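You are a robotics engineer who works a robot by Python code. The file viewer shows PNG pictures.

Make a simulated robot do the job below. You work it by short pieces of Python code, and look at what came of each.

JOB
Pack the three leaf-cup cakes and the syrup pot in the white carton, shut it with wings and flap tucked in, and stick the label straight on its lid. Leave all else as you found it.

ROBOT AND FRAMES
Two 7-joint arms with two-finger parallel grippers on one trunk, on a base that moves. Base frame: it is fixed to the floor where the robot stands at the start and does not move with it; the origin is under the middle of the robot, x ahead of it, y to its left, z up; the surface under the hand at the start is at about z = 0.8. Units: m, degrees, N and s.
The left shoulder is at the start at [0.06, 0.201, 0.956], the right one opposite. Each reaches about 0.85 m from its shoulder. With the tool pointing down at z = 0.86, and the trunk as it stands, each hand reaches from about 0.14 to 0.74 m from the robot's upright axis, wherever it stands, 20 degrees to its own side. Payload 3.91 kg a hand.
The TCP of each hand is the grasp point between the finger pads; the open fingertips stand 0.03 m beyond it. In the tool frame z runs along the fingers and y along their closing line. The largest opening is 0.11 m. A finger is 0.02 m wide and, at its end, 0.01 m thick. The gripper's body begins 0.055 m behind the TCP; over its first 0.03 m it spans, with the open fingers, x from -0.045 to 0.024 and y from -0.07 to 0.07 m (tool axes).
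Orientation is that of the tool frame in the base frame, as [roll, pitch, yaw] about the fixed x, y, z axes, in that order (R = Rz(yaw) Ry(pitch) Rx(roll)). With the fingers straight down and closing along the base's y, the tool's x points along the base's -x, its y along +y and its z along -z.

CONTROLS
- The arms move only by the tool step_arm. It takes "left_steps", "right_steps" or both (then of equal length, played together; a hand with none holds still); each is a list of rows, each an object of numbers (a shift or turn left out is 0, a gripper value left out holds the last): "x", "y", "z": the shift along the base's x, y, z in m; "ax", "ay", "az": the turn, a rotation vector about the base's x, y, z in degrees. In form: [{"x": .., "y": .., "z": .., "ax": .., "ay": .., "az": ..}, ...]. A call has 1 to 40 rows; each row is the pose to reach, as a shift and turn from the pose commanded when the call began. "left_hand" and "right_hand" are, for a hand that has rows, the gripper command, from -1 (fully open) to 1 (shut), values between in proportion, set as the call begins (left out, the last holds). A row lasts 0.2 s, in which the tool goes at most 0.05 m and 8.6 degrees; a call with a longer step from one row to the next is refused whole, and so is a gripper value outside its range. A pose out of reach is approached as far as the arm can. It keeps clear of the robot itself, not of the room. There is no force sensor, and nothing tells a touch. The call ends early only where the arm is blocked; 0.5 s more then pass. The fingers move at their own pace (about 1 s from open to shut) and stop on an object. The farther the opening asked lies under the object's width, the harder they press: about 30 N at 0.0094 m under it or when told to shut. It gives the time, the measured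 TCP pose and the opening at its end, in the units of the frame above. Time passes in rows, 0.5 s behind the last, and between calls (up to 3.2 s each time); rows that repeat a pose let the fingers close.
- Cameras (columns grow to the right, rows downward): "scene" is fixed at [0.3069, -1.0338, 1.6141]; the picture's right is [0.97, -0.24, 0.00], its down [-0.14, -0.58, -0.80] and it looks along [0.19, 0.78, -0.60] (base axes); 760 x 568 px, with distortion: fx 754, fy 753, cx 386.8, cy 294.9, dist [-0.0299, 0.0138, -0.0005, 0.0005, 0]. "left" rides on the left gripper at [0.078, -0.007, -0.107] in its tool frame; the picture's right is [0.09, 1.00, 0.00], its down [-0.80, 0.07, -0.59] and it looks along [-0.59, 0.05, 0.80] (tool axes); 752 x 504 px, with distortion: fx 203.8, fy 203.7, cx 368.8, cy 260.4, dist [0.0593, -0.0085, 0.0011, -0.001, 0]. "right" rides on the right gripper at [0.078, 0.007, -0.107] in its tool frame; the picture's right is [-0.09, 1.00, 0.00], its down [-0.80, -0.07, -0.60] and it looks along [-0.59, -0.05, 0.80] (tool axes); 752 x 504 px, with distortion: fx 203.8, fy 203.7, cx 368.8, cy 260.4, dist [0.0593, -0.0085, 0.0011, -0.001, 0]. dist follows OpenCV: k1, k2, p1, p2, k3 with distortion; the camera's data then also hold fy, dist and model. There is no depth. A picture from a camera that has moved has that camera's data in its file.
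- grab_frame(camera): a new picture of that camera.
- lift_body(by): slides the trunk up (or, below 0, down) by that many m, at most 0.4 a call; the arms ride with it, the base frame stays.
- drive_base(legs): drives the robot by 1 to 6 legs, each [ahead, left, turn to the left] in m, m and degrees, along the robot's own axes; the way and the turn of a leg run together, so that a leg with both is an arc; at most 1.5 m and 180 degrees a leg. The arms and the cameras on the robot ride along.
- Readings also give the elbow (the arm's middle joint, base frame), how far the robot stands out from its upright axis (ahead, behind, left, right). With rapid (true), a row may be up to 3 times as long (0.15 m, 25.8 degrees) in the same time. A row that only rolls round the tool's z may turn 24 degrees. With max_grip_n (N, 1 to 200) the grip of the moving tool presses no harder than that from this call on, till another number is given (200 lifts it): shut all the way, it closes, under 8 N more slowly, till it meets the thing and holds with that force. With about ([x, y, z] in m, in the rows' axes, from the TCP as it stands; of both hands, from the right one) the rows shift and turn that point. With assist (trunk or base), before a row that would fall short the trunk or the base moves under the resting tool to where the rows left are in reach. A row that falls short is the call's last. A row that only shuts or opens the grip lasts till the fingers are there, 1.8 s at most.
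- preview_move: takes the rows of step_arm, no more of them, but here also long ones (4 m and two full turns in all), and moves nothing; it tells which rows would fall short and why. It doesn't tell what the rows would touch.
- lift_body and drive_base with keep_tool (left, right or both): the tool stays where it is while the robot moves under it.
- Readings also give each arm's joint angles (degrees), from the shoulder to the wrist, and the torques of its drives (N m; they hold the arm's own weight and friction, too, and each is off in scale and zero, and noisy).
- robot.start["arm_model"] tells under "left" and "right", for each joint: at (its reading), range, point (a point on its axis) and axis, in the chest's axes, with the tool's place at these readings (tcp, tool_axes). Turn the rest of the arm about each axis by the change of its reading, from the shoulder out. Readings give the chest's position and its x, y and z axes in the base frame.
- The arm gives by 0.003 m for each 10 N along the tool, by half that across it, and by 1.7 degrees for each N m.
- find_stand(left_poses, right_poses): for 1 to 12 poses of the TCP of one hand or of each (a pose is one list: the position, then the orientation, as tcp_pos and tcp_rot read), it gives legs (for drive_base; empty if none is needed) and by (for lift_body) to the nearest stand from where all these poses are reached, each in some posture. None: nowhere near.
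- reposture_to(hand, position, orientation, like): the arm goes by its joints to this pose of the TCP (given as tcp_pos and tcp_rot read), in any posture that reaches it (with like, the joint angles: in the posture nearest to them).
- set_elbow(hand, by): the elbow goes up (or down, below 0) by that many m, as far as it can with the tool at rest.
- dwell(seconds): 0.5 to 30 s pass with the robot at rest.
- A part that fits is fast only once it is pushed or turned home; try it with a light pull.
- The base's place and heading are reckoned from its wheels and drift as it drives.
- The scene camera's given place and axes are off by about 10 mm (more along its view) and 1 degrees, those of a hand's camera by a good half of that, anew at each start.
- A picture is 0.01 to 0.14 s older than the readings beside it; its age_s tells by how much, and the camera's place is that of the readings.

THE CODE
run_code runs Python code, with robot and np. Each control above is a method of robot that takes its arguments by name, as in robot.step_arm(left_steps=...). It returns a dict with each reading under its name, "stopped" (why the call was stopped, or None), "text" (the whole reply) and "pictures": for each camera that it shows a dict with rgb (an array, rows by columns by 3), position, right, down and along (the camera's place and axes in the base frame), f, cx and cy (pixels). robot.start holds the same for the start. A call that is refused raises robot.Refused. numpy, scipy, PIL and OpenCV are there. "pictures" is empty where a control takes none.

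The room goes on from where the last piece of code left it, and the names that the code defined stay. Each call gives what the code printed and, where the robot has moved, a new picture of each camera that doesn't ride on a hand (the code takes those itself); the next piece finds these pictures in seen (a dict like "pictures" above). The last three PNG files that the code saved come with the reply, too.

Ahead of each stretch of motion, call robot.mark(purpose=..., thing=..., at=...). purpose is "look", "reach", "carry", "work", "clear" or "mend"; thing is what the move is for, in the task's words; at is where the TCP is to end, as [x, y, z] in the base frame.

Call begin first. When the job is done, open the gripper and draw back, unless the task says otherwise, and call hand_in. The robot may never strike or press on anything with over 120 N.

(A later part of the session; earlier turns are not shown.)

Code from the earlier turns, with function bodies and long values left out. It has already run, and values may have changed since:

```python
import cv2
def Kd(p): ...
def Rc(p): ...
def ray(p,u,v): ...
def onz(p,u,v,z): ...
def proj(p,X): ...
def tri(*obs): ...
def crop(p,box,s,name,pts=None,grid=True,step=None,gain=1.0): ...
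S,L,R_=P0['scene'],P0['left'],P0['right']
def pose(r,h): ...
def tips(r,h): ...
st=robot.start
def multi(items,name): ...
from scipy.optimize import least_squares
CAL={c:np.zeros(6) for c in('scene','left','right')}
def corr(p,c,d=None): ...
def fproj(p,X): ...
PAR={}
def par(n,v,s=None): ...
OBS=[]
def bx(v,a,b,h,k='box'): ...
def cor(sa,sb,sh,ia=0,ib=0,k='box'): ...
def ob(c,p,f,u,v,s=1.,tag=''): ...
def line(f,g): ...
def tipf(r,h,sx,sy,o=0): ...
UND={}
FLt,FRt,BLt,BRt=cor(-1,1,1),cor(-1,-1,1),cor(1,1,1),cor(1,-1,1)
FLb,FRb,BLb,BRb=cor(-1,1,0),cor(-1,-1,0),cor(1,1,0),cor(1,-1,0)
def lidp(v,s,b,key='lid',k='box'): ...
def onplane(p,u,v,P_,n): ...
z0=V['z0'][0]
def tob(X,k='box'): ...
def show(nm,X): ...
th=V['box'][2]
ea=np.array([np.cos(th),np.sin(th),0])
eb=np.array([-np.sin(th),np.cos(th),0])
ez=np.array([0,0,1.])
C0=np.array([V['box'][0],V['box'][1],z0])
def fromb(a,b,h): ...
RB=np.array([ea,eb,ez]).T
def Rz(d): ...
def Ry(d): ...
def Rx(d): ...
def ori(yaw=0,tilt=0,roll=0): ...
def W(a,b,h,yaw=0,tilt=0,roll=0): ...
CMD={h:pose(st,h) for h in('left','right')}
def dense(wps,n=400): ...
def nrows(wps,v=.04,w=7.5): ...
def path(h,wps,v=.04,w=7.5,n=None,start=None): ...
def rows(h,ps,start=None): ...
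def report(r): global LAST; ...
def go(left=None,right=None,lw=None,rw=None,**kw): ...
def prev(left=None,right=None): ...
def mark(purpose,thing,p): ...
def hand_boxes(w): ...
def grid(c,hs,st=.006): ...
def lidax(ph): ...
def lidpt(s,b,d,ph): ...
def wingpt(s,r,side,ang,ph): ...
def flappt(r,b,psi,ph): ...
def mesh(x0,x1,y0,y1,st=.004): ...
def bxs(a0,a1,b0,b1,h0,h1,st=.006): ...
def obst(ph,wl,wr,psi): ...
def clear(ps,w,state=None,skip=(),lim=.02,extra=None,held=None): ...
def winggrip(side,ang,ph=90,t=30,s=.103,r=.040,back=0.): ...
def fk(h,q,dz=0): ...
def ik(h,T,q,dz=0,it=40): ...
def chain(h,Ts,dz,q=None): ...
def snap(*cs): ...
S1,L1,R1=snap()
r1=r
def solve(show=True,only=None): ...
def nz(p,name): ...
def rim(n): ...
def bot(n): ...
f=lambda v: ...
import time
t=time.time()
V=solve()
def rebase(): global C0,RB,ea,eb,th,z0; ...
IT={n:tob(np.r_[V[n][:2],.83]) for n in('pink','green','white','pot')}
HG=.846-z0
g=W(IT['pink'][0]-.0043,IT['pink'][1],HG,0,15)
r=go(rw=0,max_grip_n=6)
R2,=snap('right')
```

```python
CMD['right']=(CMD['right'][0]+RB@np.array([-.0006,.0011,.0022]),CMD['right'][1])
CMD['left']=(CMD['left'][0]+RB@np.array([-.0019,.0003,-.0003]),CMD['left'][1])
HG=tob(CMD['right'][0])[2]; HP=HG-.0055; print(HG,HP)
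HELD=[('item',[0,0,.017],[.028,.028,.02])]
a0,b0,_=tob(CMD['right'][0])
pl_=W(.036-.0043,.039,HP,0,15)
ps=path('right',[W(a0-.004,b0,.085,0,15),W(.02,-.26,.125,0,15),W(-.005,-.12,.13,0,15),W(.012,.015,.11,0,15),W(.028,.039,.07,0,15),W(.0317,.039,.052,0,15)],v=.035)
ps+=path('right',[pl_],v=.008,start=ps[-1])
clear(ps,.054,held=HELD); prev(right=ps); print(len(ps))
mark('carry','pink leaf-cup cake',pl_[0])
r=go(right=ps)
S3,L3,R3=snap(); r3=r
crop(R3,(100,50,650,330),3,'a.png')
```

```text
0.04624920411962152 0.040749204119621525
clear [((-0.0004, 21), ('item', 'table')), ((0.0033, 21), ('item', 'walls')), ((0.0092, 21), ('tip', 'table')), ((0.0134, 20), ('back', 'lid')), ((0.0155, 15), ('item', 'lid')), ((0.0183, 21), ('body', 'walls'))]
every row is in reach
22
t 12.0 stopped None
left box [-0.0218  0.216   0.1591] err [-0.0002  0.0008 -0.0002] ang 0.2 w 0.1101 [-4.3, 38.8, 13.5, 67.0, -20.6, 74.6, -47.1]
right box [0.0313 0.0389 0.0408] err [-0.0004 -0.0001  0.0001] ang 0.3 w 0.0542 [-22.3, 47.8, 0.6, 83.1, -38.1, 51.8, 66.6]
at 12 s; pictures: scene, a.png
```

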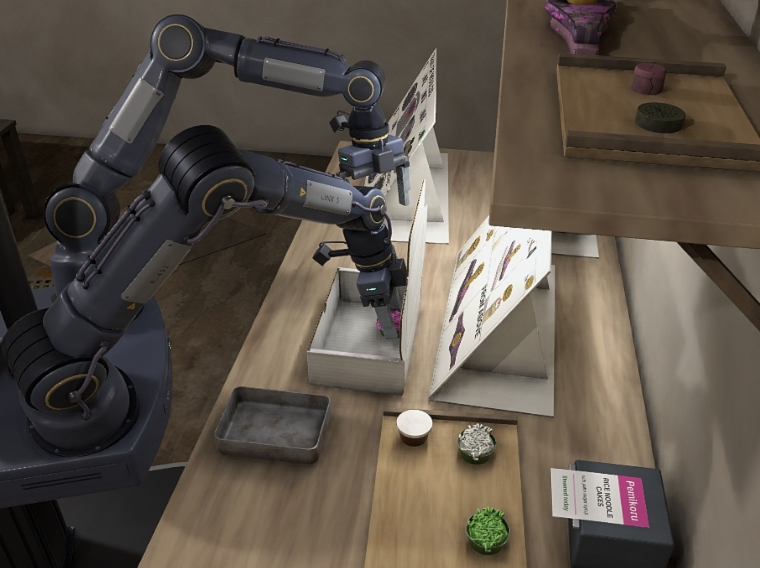

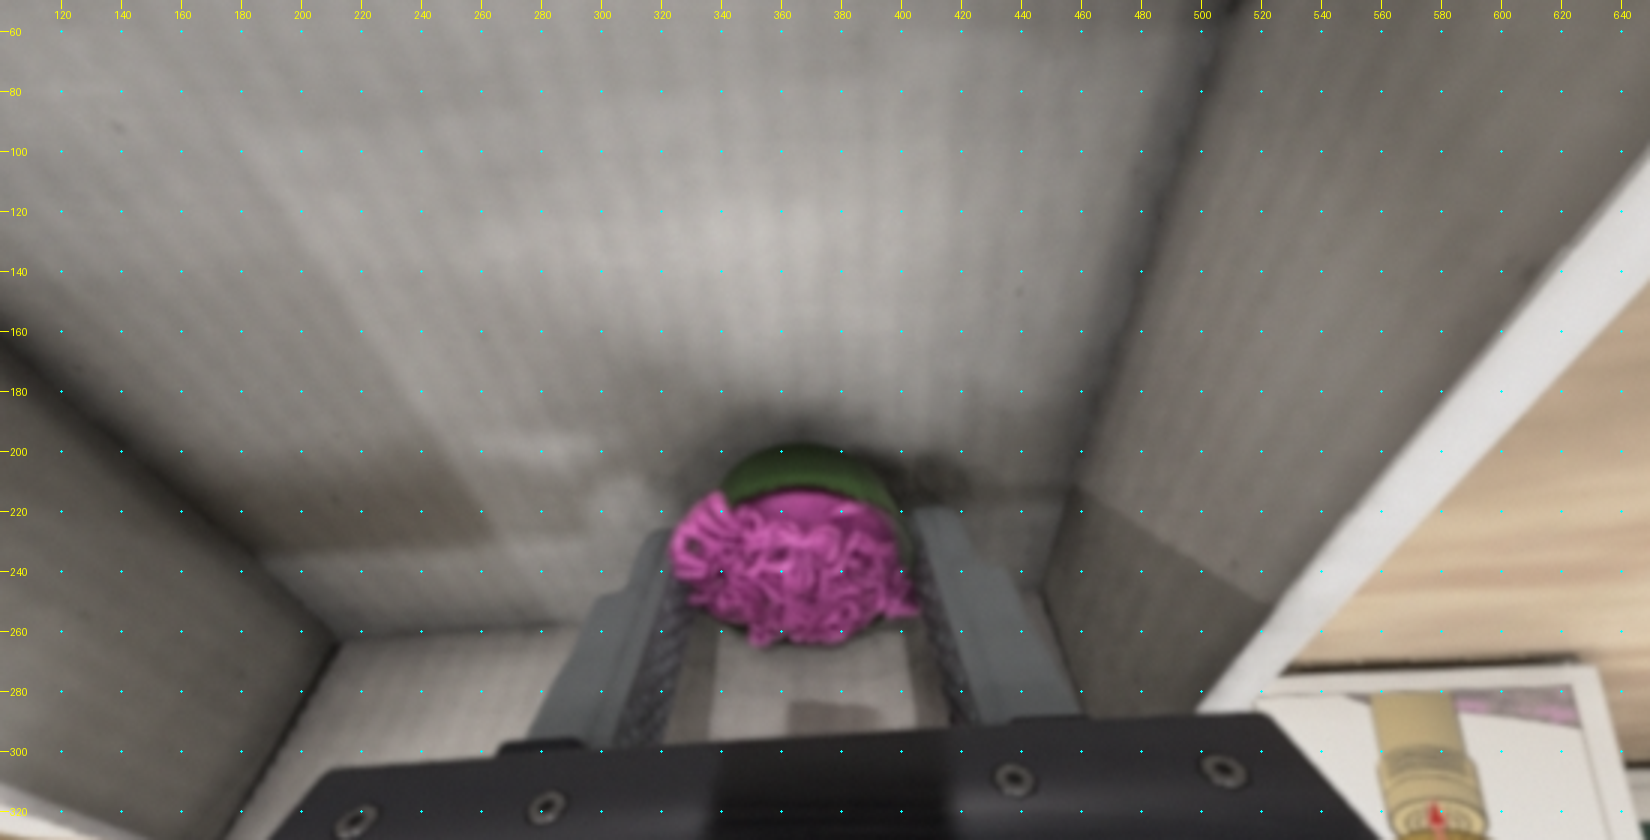

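```python
q=corr(R3,'right')
print(proj(q,[cor(1,-1,0,1,1)(V),cor(1,1,0,1,1)(V)]))
for z in(.802,.805,.808):
    A,B=onz(q,213,263,z),onz(q,447,247,z); print(z,tob(A),tob(B),np.linalg.norm(A-B), 'cup bottom near',tob(onz(q,366,197.3,z)))
q2=corr(R2,'right')
for z in(.808,.811,.814): print(z,tob(onz(q2,366,197,z)),tob(onz(q2,352,268,z)))
multi([(R2,(320,185,420,275),7),(R3,(320,185,420,275),7)],'a.png')
```

```text
[[213.6091 265.5709]
 [448.1513 246.8326]]
0.802 [ 0.0717 -0.1086  0.    ] [0.0755 0.1075 0.    ] 0.21617480148942123 cup bottom near [0.0152 0.0393 0.    ]
0.805 [ 0.0682 -0.1049  0.003 ] [0.072 0.106 0.003] 0.21094588048217897 cup bottom near [0.0132 0.0394 0.003 ]
0.808 [ 0.0648 -0.1012  0.006 ] [0.0685 0.1045 0.006 ] 0.20571695947493668 cup bottom near [0.0111 0.0396 0.006 ]
0.808 [ 0.1124 -0.3478  0.006 ] [ 0.1933 -0.37    0.006 ]
0.811 [ 0.1104 -0.3476  0.009 ] [ 0.1893 -0.3693  0.009 ]
0.814 [ 0.1084 -0.3475  0.012 ] [ 0.1853 -0.3687  0.012 ]
at 12 s; pictures: a.png
```

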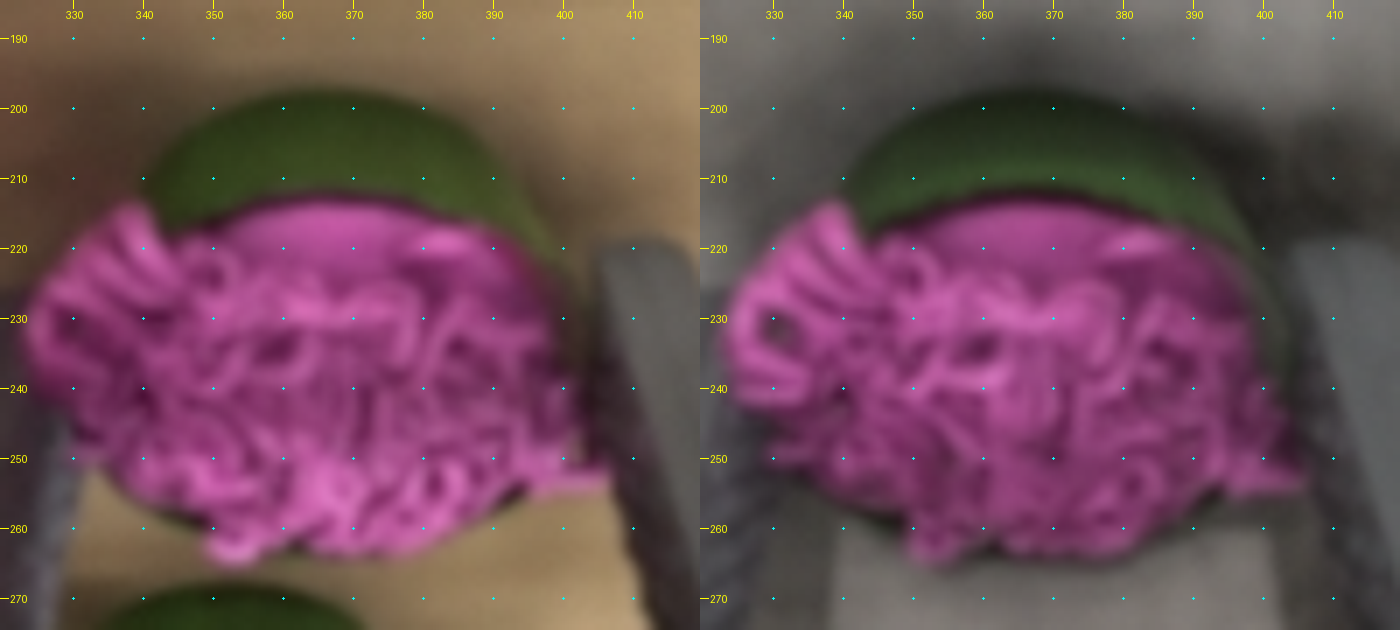

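```python
mark('clear','pink leaf-cup cake',CMD['right'][0])
go(rw=.07)
R4,=snap('right')
multi([(R3,(310,185,420,275),6),(R4,(310,185,420,275),6)],'a.png')
ga,gb=IT['green'][0]-.0048,IT['green'][1]
g=W(ga,gb,HG-.001,0,15)
ps=path('right',[W(.024,.039,.085,0,15),W(.005,-.02,.12,0,15),W(-.002,-.13,.128,0,15),W(.06,-.29,.125,0,15),W(ga-.02,gb,.1,0,15),W(ga-.004,gb,.065,0,15)],v=.042)
ps+=path('right',[g],v=.015,start=ps[-1])
lab=bxs(.275,.39,-.392,-.316,.098,.099)
clear(ps,.076,extra={'label':lab}); prev(right=ps); print(len(ps))
```

```text
t 13.5 stopped None
left box [-0.0224  0.2169  0.1591] err [-0.0008  0.0017 -0.0002] ang 0.2 w 0.1101 [-4.3, 38.8, 13.5, 67.0, -20.6, 74.6, -47.1]
right box [0.0308 0.0397 0.0406] err [-0.0009  0.0007 -0.0001] ang 0.3 w 0.0704 [-22.2, 47.9, 0.6, 82.9, -38.1, 51.9, 66.4]
clear [((0.0136, 0), ('fing', 'walls')), ((0.014, 20), ('tip', 'table')), ((0.0152, 0), ('back', 'lid')), ((0.0186, 0), ('tip', 'walls'))]
every row is in reach
21
at 13 s; pictures: scene, a.png
```

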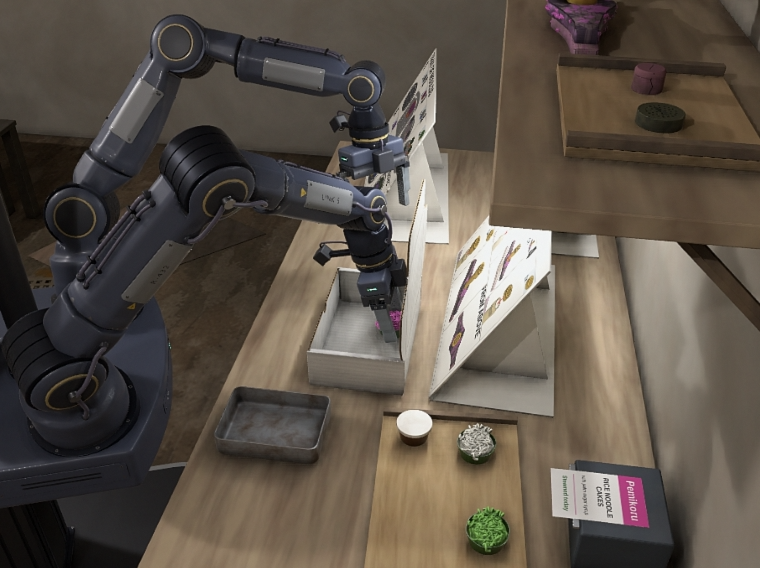

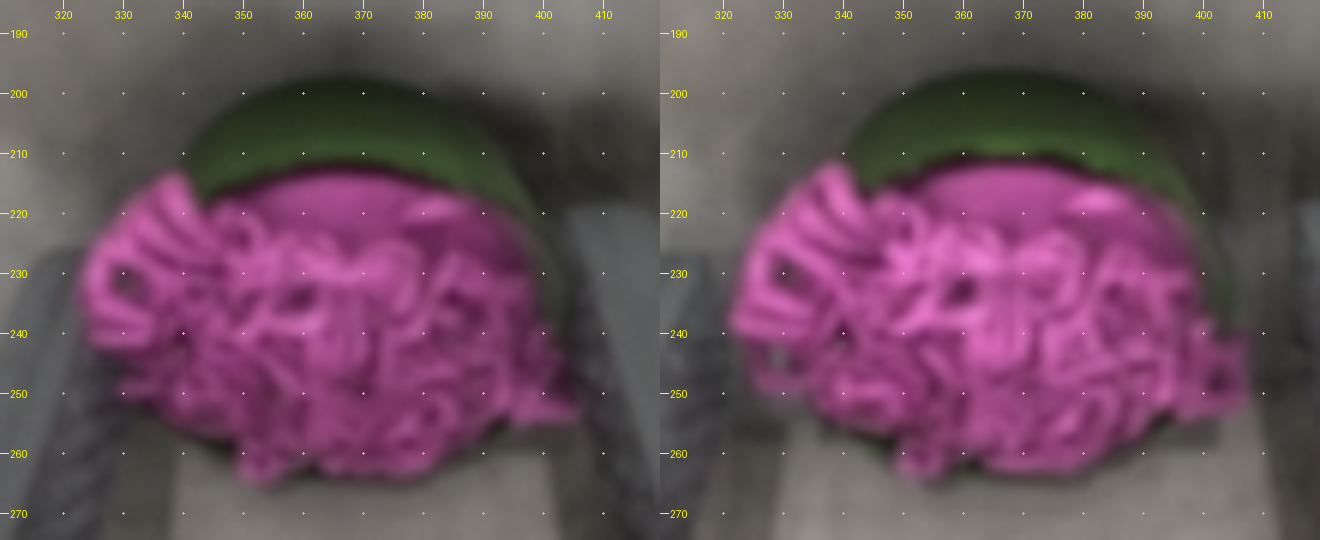

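```python
mark('reach','green leaf-cup cake',g[0])
go(right=ps,rw=.076)
S5,R5=snap('scene','right')
r=go(rw=0)
R6,=snap('right')
crop(R5,(0,0,752,504),2,'a.png'); multi([(R5,(300,180,430,290),6),(R6,(300,180,430,290),6)],'b.png')
```

```text
t 18.4 stopped None
left box [-0.0209  0.2168  0.1593] err [ 0.0006  0.0016 -0.    ] ang 0.2 w 0.1101 [-4.3, 38.8, 13.5, 67.0, -20.6, 74.6, -47.1]
right box [ 0.2094 -0.3689  0.0448] err [ 0.0004  0.0002 -0.0004] ang 0.3 w 0.0762 [23.1, 39.8, -5.5, 65.2, -15.3, 51.6, -0.5]
t 20.4 stopped None
left box [-0.0209  0.2167  0.1593] err [ 0.0007  0.0015 -0.    ] ang 0.2 w 0.1101 [-4.3, 38.8, 13.5, 67.0, -20.6, 74.6, -47.1]
right box [ 0.209  -0.3686  0.045 ] err [ 0.      0.0005 -0.0002] ang 0.1 w 0.0546 [23.0, 39.7, -5.7, 65.5, -15.4, 51.4, -0.4]
at 20 s; pictures: scene, a.png, b.png
```

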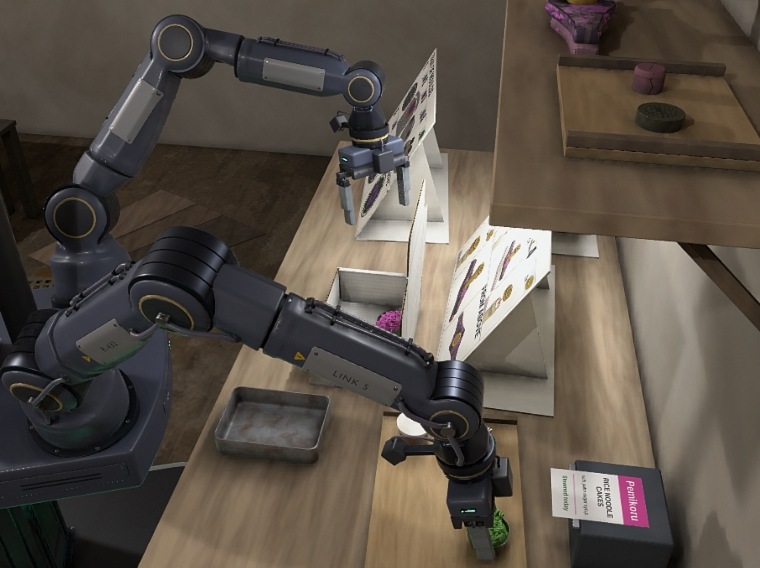

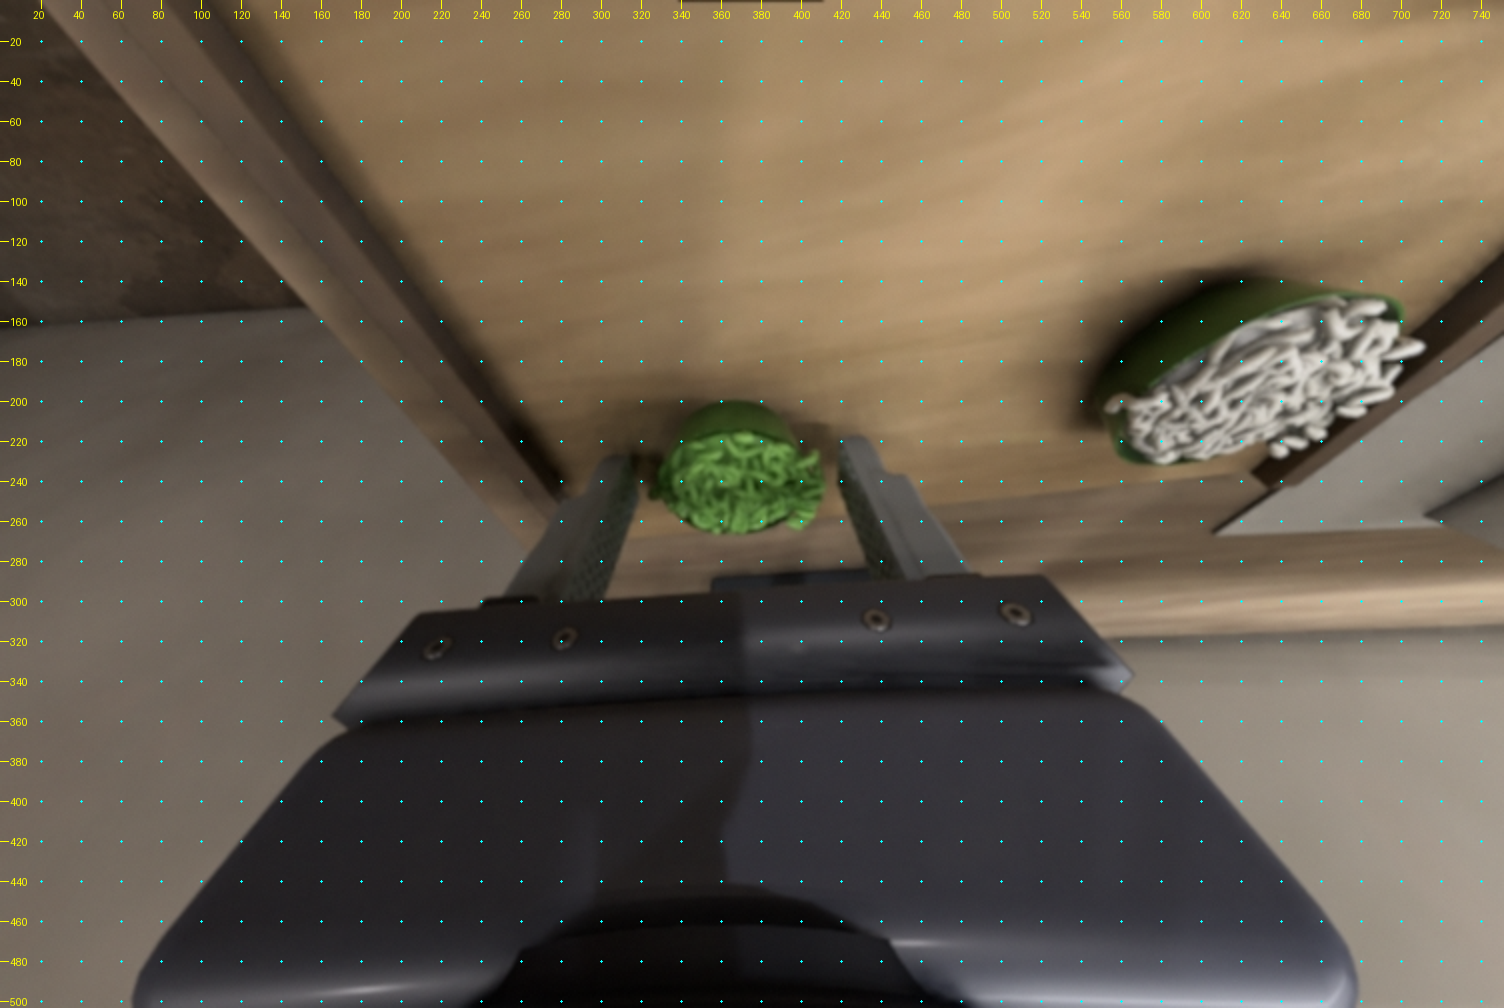

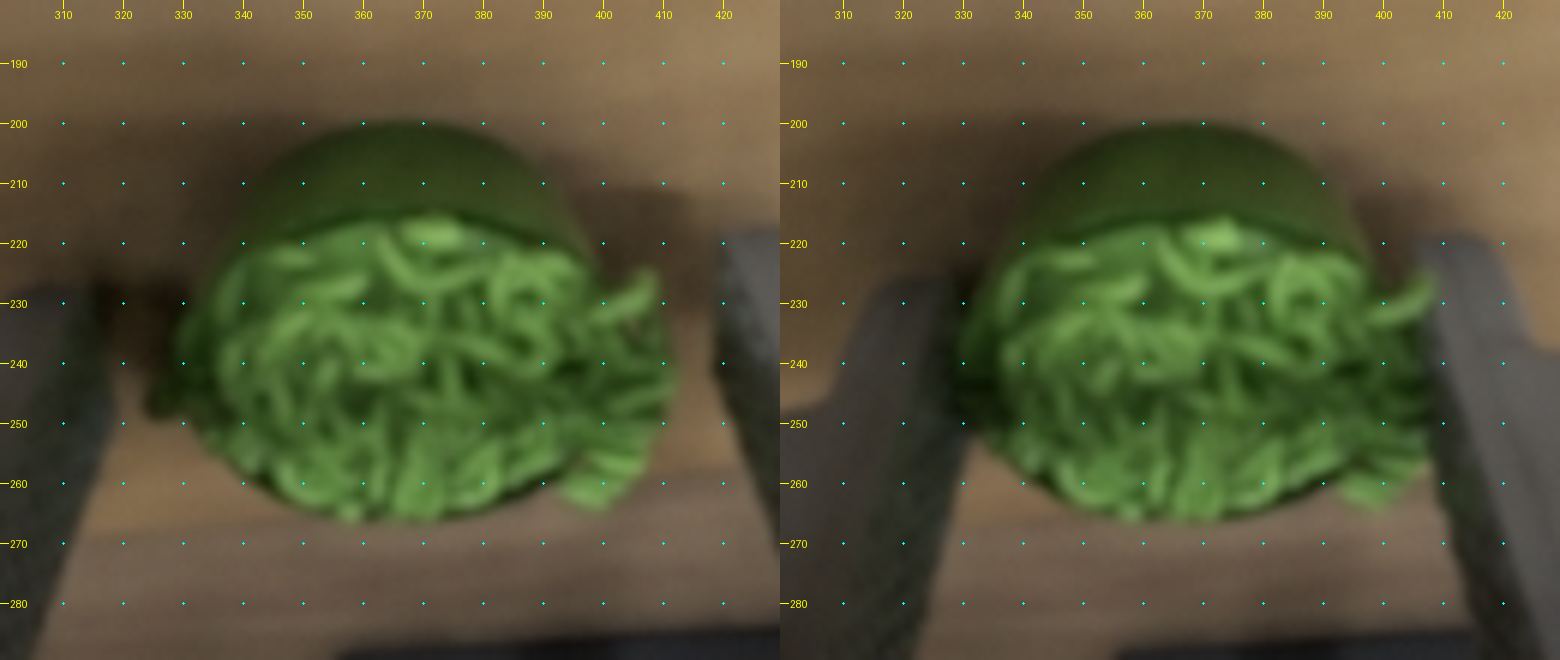

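```python
a0,b0,h0=tob(CMD['right'][0])
pl_=W(.030,-.042,h0-.0072,0,15)
ps=path('right',[W(a0-.012,b0+.002,.085,0,15),W(.07,-.30,.12,0,15),W(-.002,-.17,.13,0,15),W(.008,-.06,.118,0,15),W(.026,-.042,.075,0,15),W(.030,-.042,.05,0,15)],v=.035)
ps+=path('right',[pl_],v=.008,start=ps[-1])
clear(ps,.054,held=HELD); print(len(ps))
q=corr(R5,'right')
for u,v in[(701,155),(570,231),(556,222),(640,153),(600,171)]:
    X=tob(onz(q,u,v,.83)); print(X,np.linalg.norm(X[:2]-IT['white'][:2]))
mark('carry','green leaf-cup cake',pl_[0])
r=go(right=ps)
R7,=snap('right')
mark('clear','green leaf-cup cake',pl_[0])
go(rw=.067)
R8,=snap('right')
multi([(R7,(300,170,520,290),4),(R8,(300,170,520,290),4)],'b.png')
```

```text
clear [((-0.0027, 20), ('item', 'table')), ((0.0051, 16), ('item', 'walls')), ((0.0067, 20), ('tip', 'table')), ((0.0151, 20), ('back', 'lid')), ((0.0156, 20), ('body', 'walls')), ((0.0158, 14), ('item', 'lid')), ((0.0193, 13), ('tip', 'walls'))]
21
[ 0.1725 -0.2085  0.028 ] 0.025077276242185496
[ 0.2179 -0.2358  0.028 ] 0.02828843736273411
[ 0.2083 -0.2498  0.028 ] 0.03048657587366541
[ 0.1678 -0.238   0.028 ] 0.028138882735717442
[ 0.175  -0.2494  0.028 ] 0.030710442762933797
t 25.4 stopped None
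left box [-0.0204  0.2162  0.1589] err [ 0.0012  0.001  -0.0004] ang 0.2 w 0.1101 [-4.3, 38.8, 13.5, 66.9, -20.6, 74.7, -47.1]
right box [ 0.0305 -0.0419  0.0384] err [0.0005 0.0001 0.0004] ang 0.2 w 0.0547 [-16.8, 38.5, -1.5, 95.7, -39.6, 45.6, 62.9]
t 26.2 stopped None
left box [-0.0204  0.2162  0.1588] err [ 0.0012  0.001  -0.0005] ang 0.2 w 0.1101 [-4.3, 38.8, 13.5, 66.9, -20.6, 74.7, -47.1]
right box [ 0.0304 -0.0439  0.0382] err [ 0.0004 -0.0019  0.0002] ang 0.3 w 0.0664 [-16.7, 38.5, -1.6, 95.8, -39.6, 45.5, 62.8]
at 26 s; pictures: scene, b.png
```

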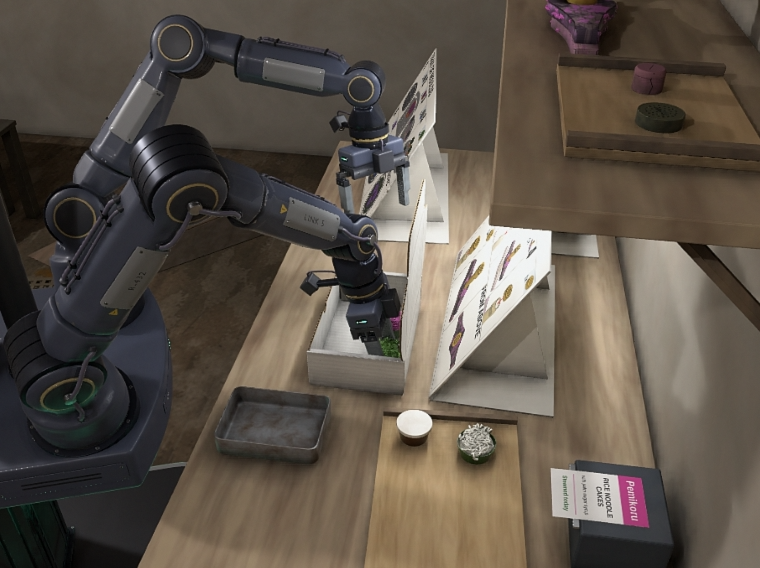

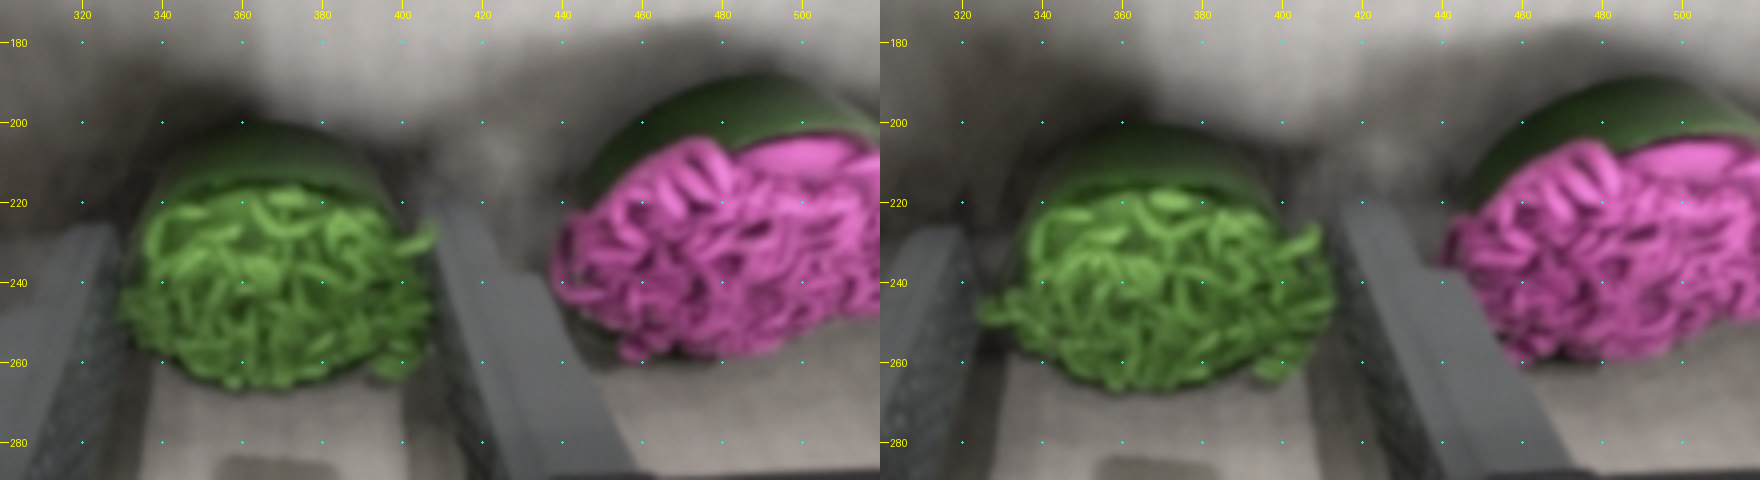

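```python
ga,gb=.1925-.0043,-.2260
g=W(ga,gb,.045,0,15)
ps=path('right',[W(.024,-.043,.085,0,15),W(.0,-.10,.125,0,15),W(.005,-.22,.125,0,15),W(.07,-.265,.118,0,15),W(.14,-.25,.105,0,15),W(ga-.005,gb,.068,0,15)],v=.042)
ps+=path('right',[g],v=.015,start=ps[-1])
FIXI={'pot':bxs(.077,.128,-.233,-.182,.01,.037)}
clear(ps,.076,extra=FIXI,lim=.025); print(len(ps))
mark('reach','white leaf-cup cake',g[0])
go(right=ps[:3]+ps[3:],rw=.072)
S9,R9=snap('scene','right')
r=go(rw=0)
R10,=snap('right')
crop(R9,(0,0,752,400),2,'a.png'); multi([(R9,(300,180,430,290),6),(R10,(300,180,430,290),6)],'b.png')
```

```text
clear [((0.0125, 0), ('fing', 'walls')), ((0.0126, 1), ('tip', 'walls')), ((0.0136, 16), ('tip', 'table')), ((0.0163, 0), ('back', 'lid')), ((0.0226, 9), ('body', 'wr'))]
17
t 30.0 stopped None
left box [-0.0206  0.2156  0.1589] err [ 0.001   0.0004 -0.0004] ang 0.2 w 0.1101 [-4.3, 38.7, 13.5, 67.1, -20.6, 74.7, -47.1]
right box [ 0.1878 -0.2278  0.0448] err [-0.0004 -0.0018 -0.0002] ang 0.2 w 0.0716 [7.2, 40.7, -6.5, 73.0, -23.0, 49.1, 20.2]
t 31.8 stopped None
left box [-0.0206  0.2156  0.1589] err [ 0.001   0.0004 -0.0004] ang 0.2 w 0.1101 [-4.3, 38.7, 13.5, 67.1, -20.6, 74.7, -47.1]
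right box [ 0.1876 -0.2281  0.0448] err [-0.0006 -0.0021 -0.0002] ang 0.2 w 0.0548 [7.2, 40.7, -6.5, 73.0, -23.0, 49.1, 20.1]
at 32 s; pictures: scene, a.png, b.png
```

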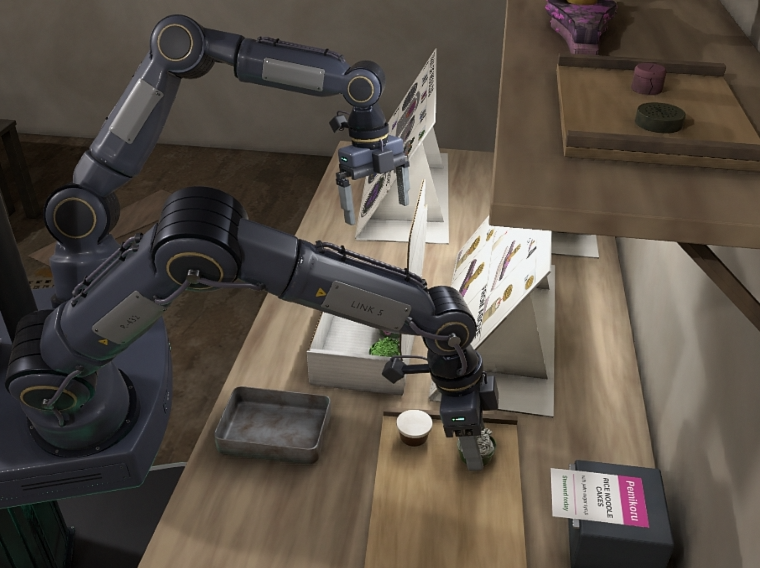

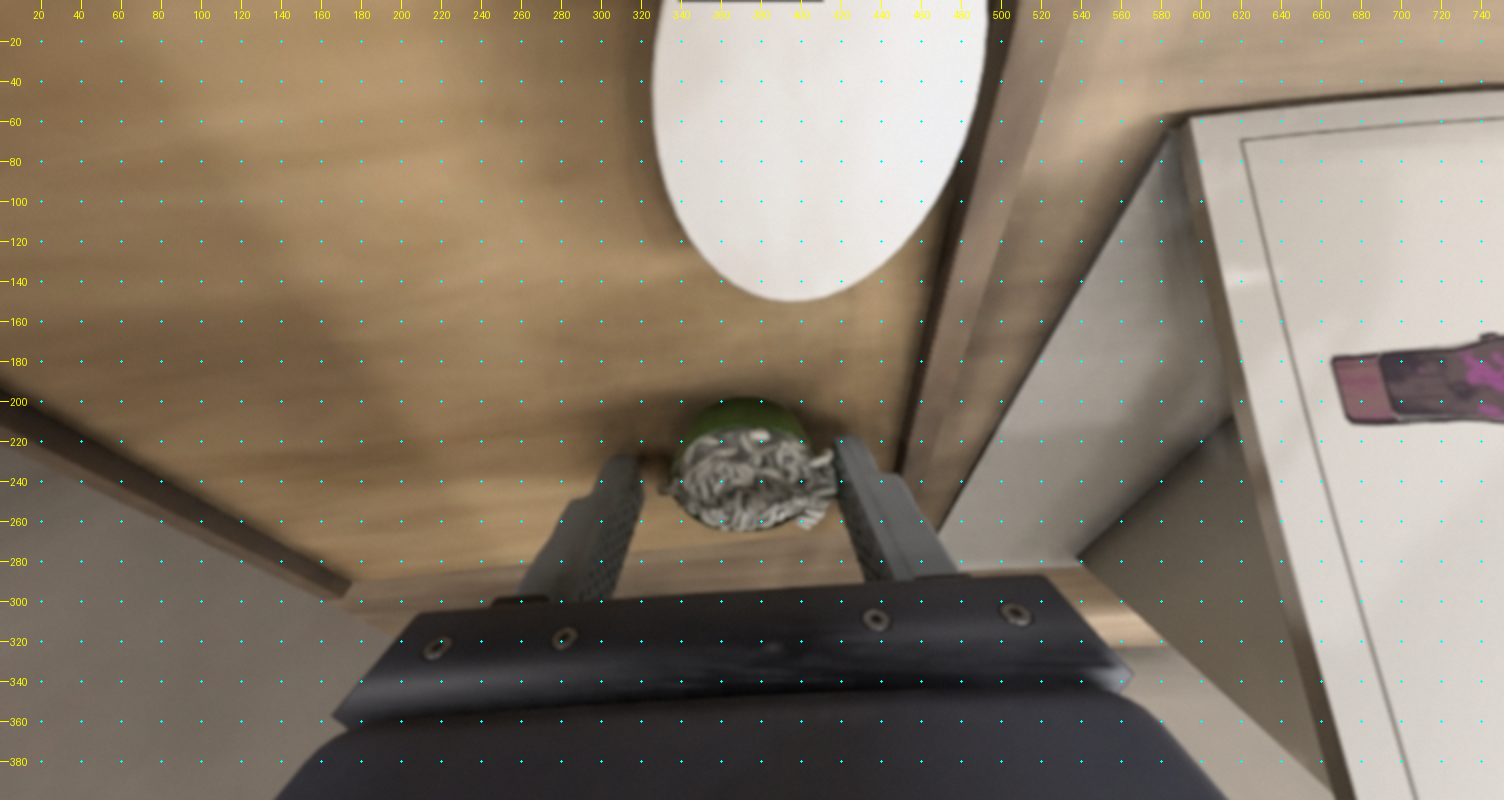

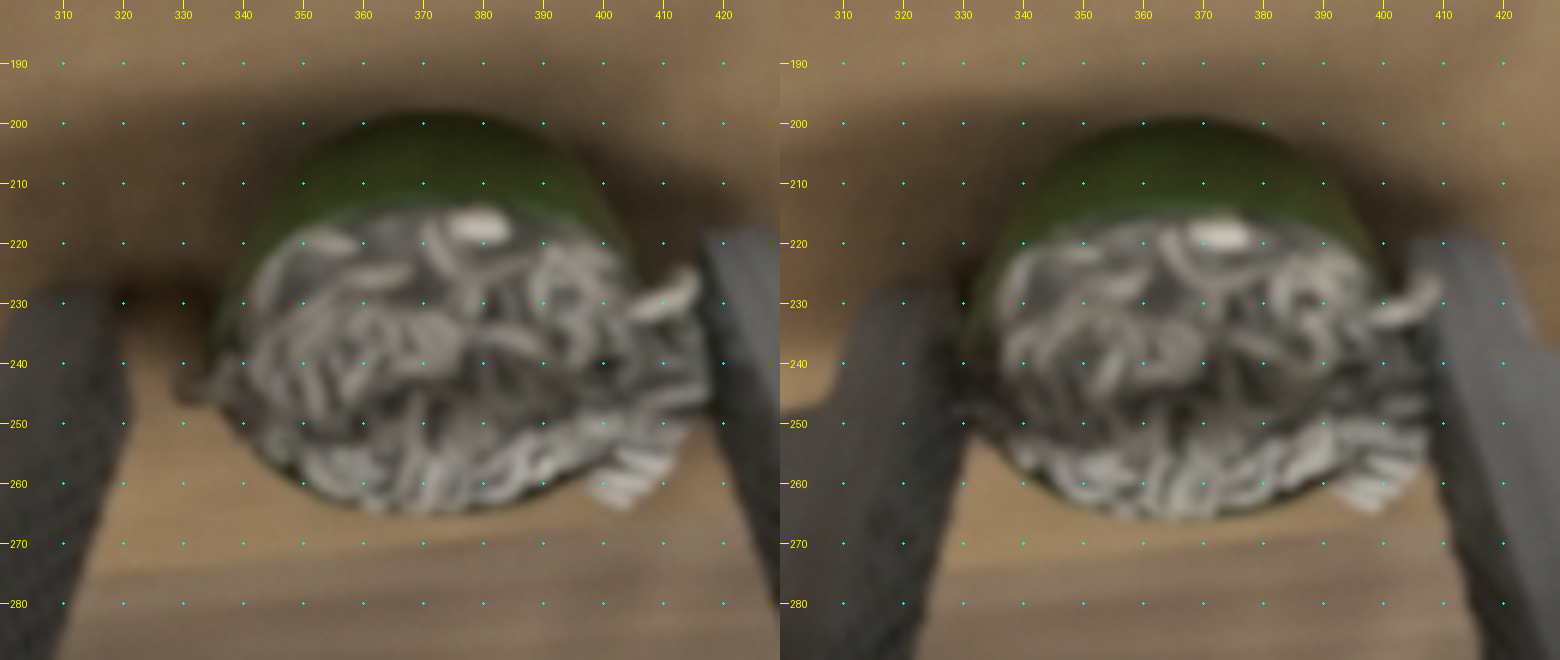

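```python
a0,b0,h0=tob(CMD['right'][0])
pl_=W(-.030,.041,h0-.0072,0,15)
ps=path('right',[W(a0-.01,b0-.008,.08,0,15),W(.13,-.257,.108,0,15),W(.06,-.262,.12,0,15),W(-.005,-.2,.13,0,15),W(-.028,-.03,.125,0,15),W(-.031,.038,.085,0,15),W(-.030,.041,.05,0,15)],v=.035)
ps+=path('right',[pl_],v=.008,start=ps[-1])
clear(ps,.054,held=HELD,extra=FIXI); print(len(ps))
q=corr(R9,'right'); A=np.array([tob(onz(q,u,v,.8386)) for u,v in[(325.5,45),(340,110),(395,150),(450,122),(485,55),(493,10),(329,5)]])
sol=least_squares(lambda x:np.linalg.norm(A[:,:2]-x[:2],axis=1)-x[2],[.1,-.2,.025]); print(sol.x,sol.fun)
mark('carry','white leaf-cup cake',pl_[0])
r=go(right=ps)
R11,=snap('right')
mark('clear','white leaf-cup cake',pl_[0])
go(rw=.067)
R12,=snap('right')
multi([(R11,(230,150,450,300),4),(R12,(230,150,450,300),4)],'b.png')
```

```text
clear [((-0.0035, 21), ('item', 'table')), ((0.0064, 21), ('tip', 'table')), ((0.0137, 16), ('item', 'walls')), ((0.0153, 21), ('body', 'walls'))]
22
[ 0.1018 -0.2075  0.0253] [-0.     -0.0002  0.0001  0.     -0.0002  0.0001  0.0001]
t 36.4 stopped None
left box [-0.0209  0.2163  0.159 ] err [ 0.0006  0.0011 -0.0003] ang 0.2 w 0.1101 [-4.3, 38.7, 13.5, 67.0, -20.6, 74.7, -47.1]
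right box [-0.0314  0.041   0.0389] err [-0.0014  0.      0.0011] ang 0.1 w 0.0548 [-27.3, 44.0, 1.4, 93.6, -40.9, 49.6, 76.4]
t 37.2 stopped None
left box [-0.0207  0.2163  0.1587] err [ 0.0008  0.0011 -0.0006] ang 0.2 w 0.1101 [-4.3, 38.7, 13.5, 67.0, -20.6, 74.8, -47.1]
right box [-0.0299  0.0401  0.0372] err [ 0.0001 -0.0009 -0.0006] ang 0.2 w 0.0668 [-27.2, 44.0, 1.3, 93.6, -40.9, 49.5, 76.3]
at 37 s; pictures: scene, b.png
```

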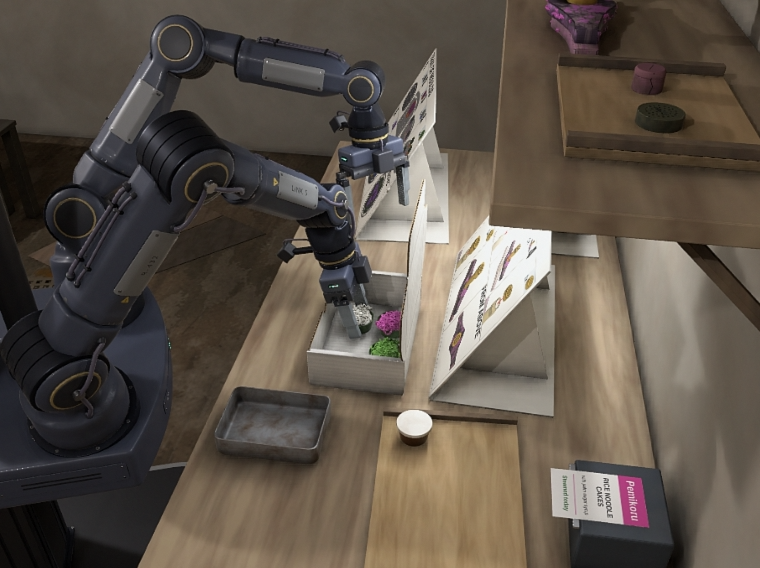

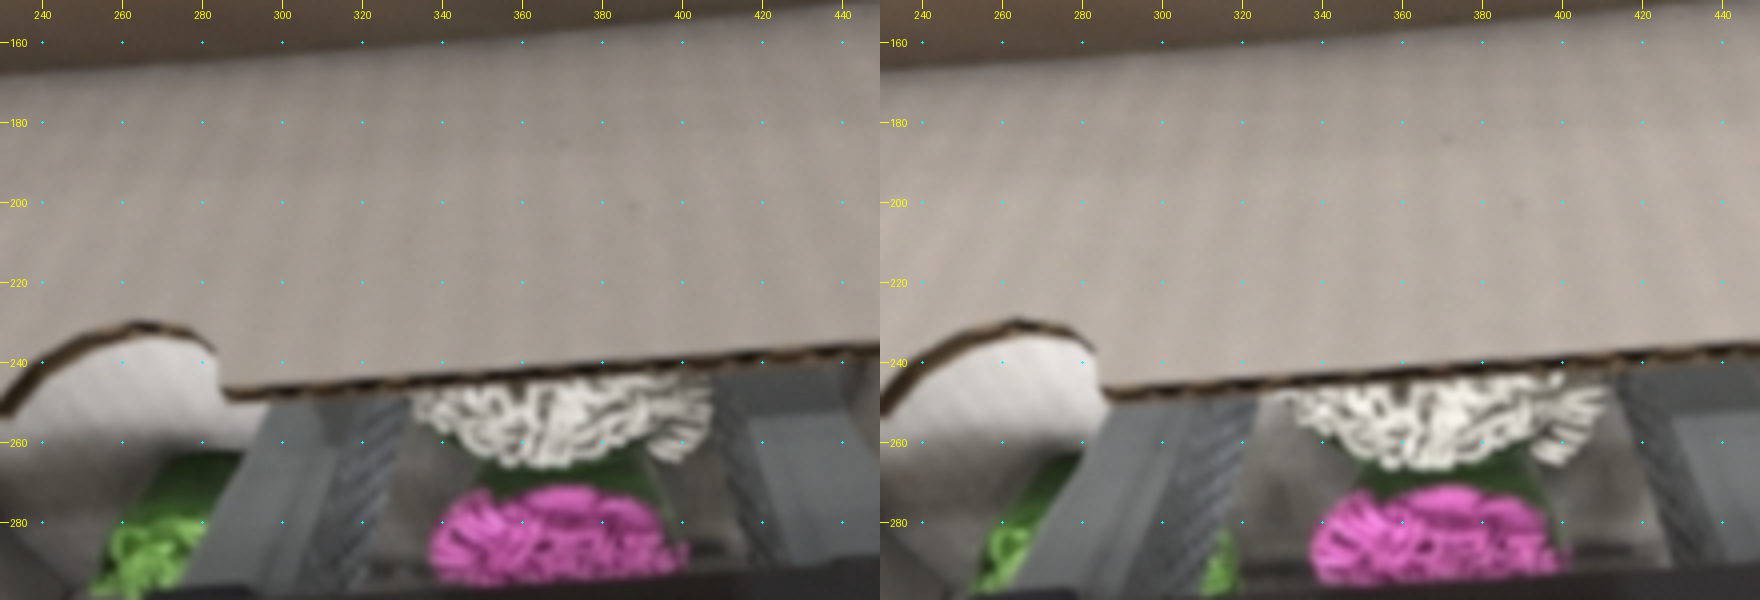

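```python
def potg(yaw,t,up=0):
    d=Rz(yaw)@np.array([1,0,0]); c=np.array([.102,-.2076,0])-d*(.047-.0345+up)*np.tan(np.radians(t)); return W(c[0],c[1],.047+up,yaw,t)
for yaw in(45,60,75,90):
  for t in(15,22):
    print(yaw,t,end=' '); clear([potg(yaw,t,u) for u in(0,.02,.04)],.07,skip=['table'],lim=.03)
```

```text
45 15 clear [((0.0117, 1), ('body', 'wr')), ((0.0156, 0), ('flange', 'wr')), ((0.0168, 0), ('back', 'wr')), ((0.0252, 2), ('fing', 'wr')), ((0.0259, 0), ('wrist', 'wr'))]
45 22 clear [((0.0169, 0), ('back', 'wr')), ((0.0222, 0), ('body', 'wr')), ((0.0274, 0), ('flange', 'wr'))]
60 15 clear [((0.0127, 0), ('back', 'wr')), ((0.0223, 0), ('flange', 'wr')), ((0.0243, 1), ('body', 'wr'))]
60 22 clear [((0.0183, 0), ('back', 'wr'))]
75 15 clear [((0.015, 0), ('back', 'wr'))]
75 22 clear [((0.0246, 0), ('back', 'wr'))]
90 15 clear [((0.023, 0), ('back', 'wr'))]
90 22 clear []
at 37 s; pictures: none, as the robot has not moved
```

```python
g=potg(70,20); u=potg(70,20,.04); u2=potg(70,20,.018)
ps=path('right',[W(-.033,.038,.09,0,15),W(-.032,-.07,.128,12,16),W(-.012,-.21,.125,42,18),W(.055,-.245,.11,66,20),u,u2],v=.042)
ps+=path('right',[g],v=.015,start=ps[-1])
clear(ps,.07,extra=FIXI,lim=.025); print(len(ps)); prev(right=ps)
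mark('reach','syrup pot',g[0])
go(right=ps,rw=.072)
S13,R13=snap('scene','right')
r=go(rw=0)
R14,=snap('right')
crop(R13,(0,0,752,504),2,'a.png'); multi([(R13,(300,180,430,290),6),(R14,(300,180,430,290),6)],'b.png')
```

```text
clear [((0.0029, 17), ('tip', 'pot')), ((0.0034, 17), ('fing', 'pot')), ((0.0154, 17), ('tip', 'table')), ((0.0163, 0), ('fing', 'walls')), ((0.0196, 17), ('back', 'wr')), ((0.0213, 0), ('tip', 'walls'))]
18
every row is in reach
t 41.2 stopped None
left box [-0.0195  0.216   0.1587] err [ 0.002   0.0008 -0.0006] ang 0.2 w 0.1101 [-4.3, 38.7, 13.5, 67.0, -20.6, 74.7, -47.1]
right box [ 0.0998 -0.2141  0.0459] err [-0.0007 -0.0023 -0.0011] ang 0.2 w 0.0718 [19.3, 30.0, 4.2, 90.0, -4.0, 45.9, -64.4]
t 43.6 stopped None
left box [-0.0195  0.216   0.1587] err [ 0.002   0.0008 -0.0006] ang 0.2 w 0.1101 [-4.3, 38.7, 13.5, 67.0, -20.6, 74.8, -47.1]
right box [ 0.1002 -0.2143  0.0462] err [-0.0002 -0.0024 -0.0008] ang 0.4 w 0.0513 [19.3, 30.2, 4.2, 89.6, -4.0, 46.5, -64.3]
at 44 s; pictures: scene, a.png, b.png
```

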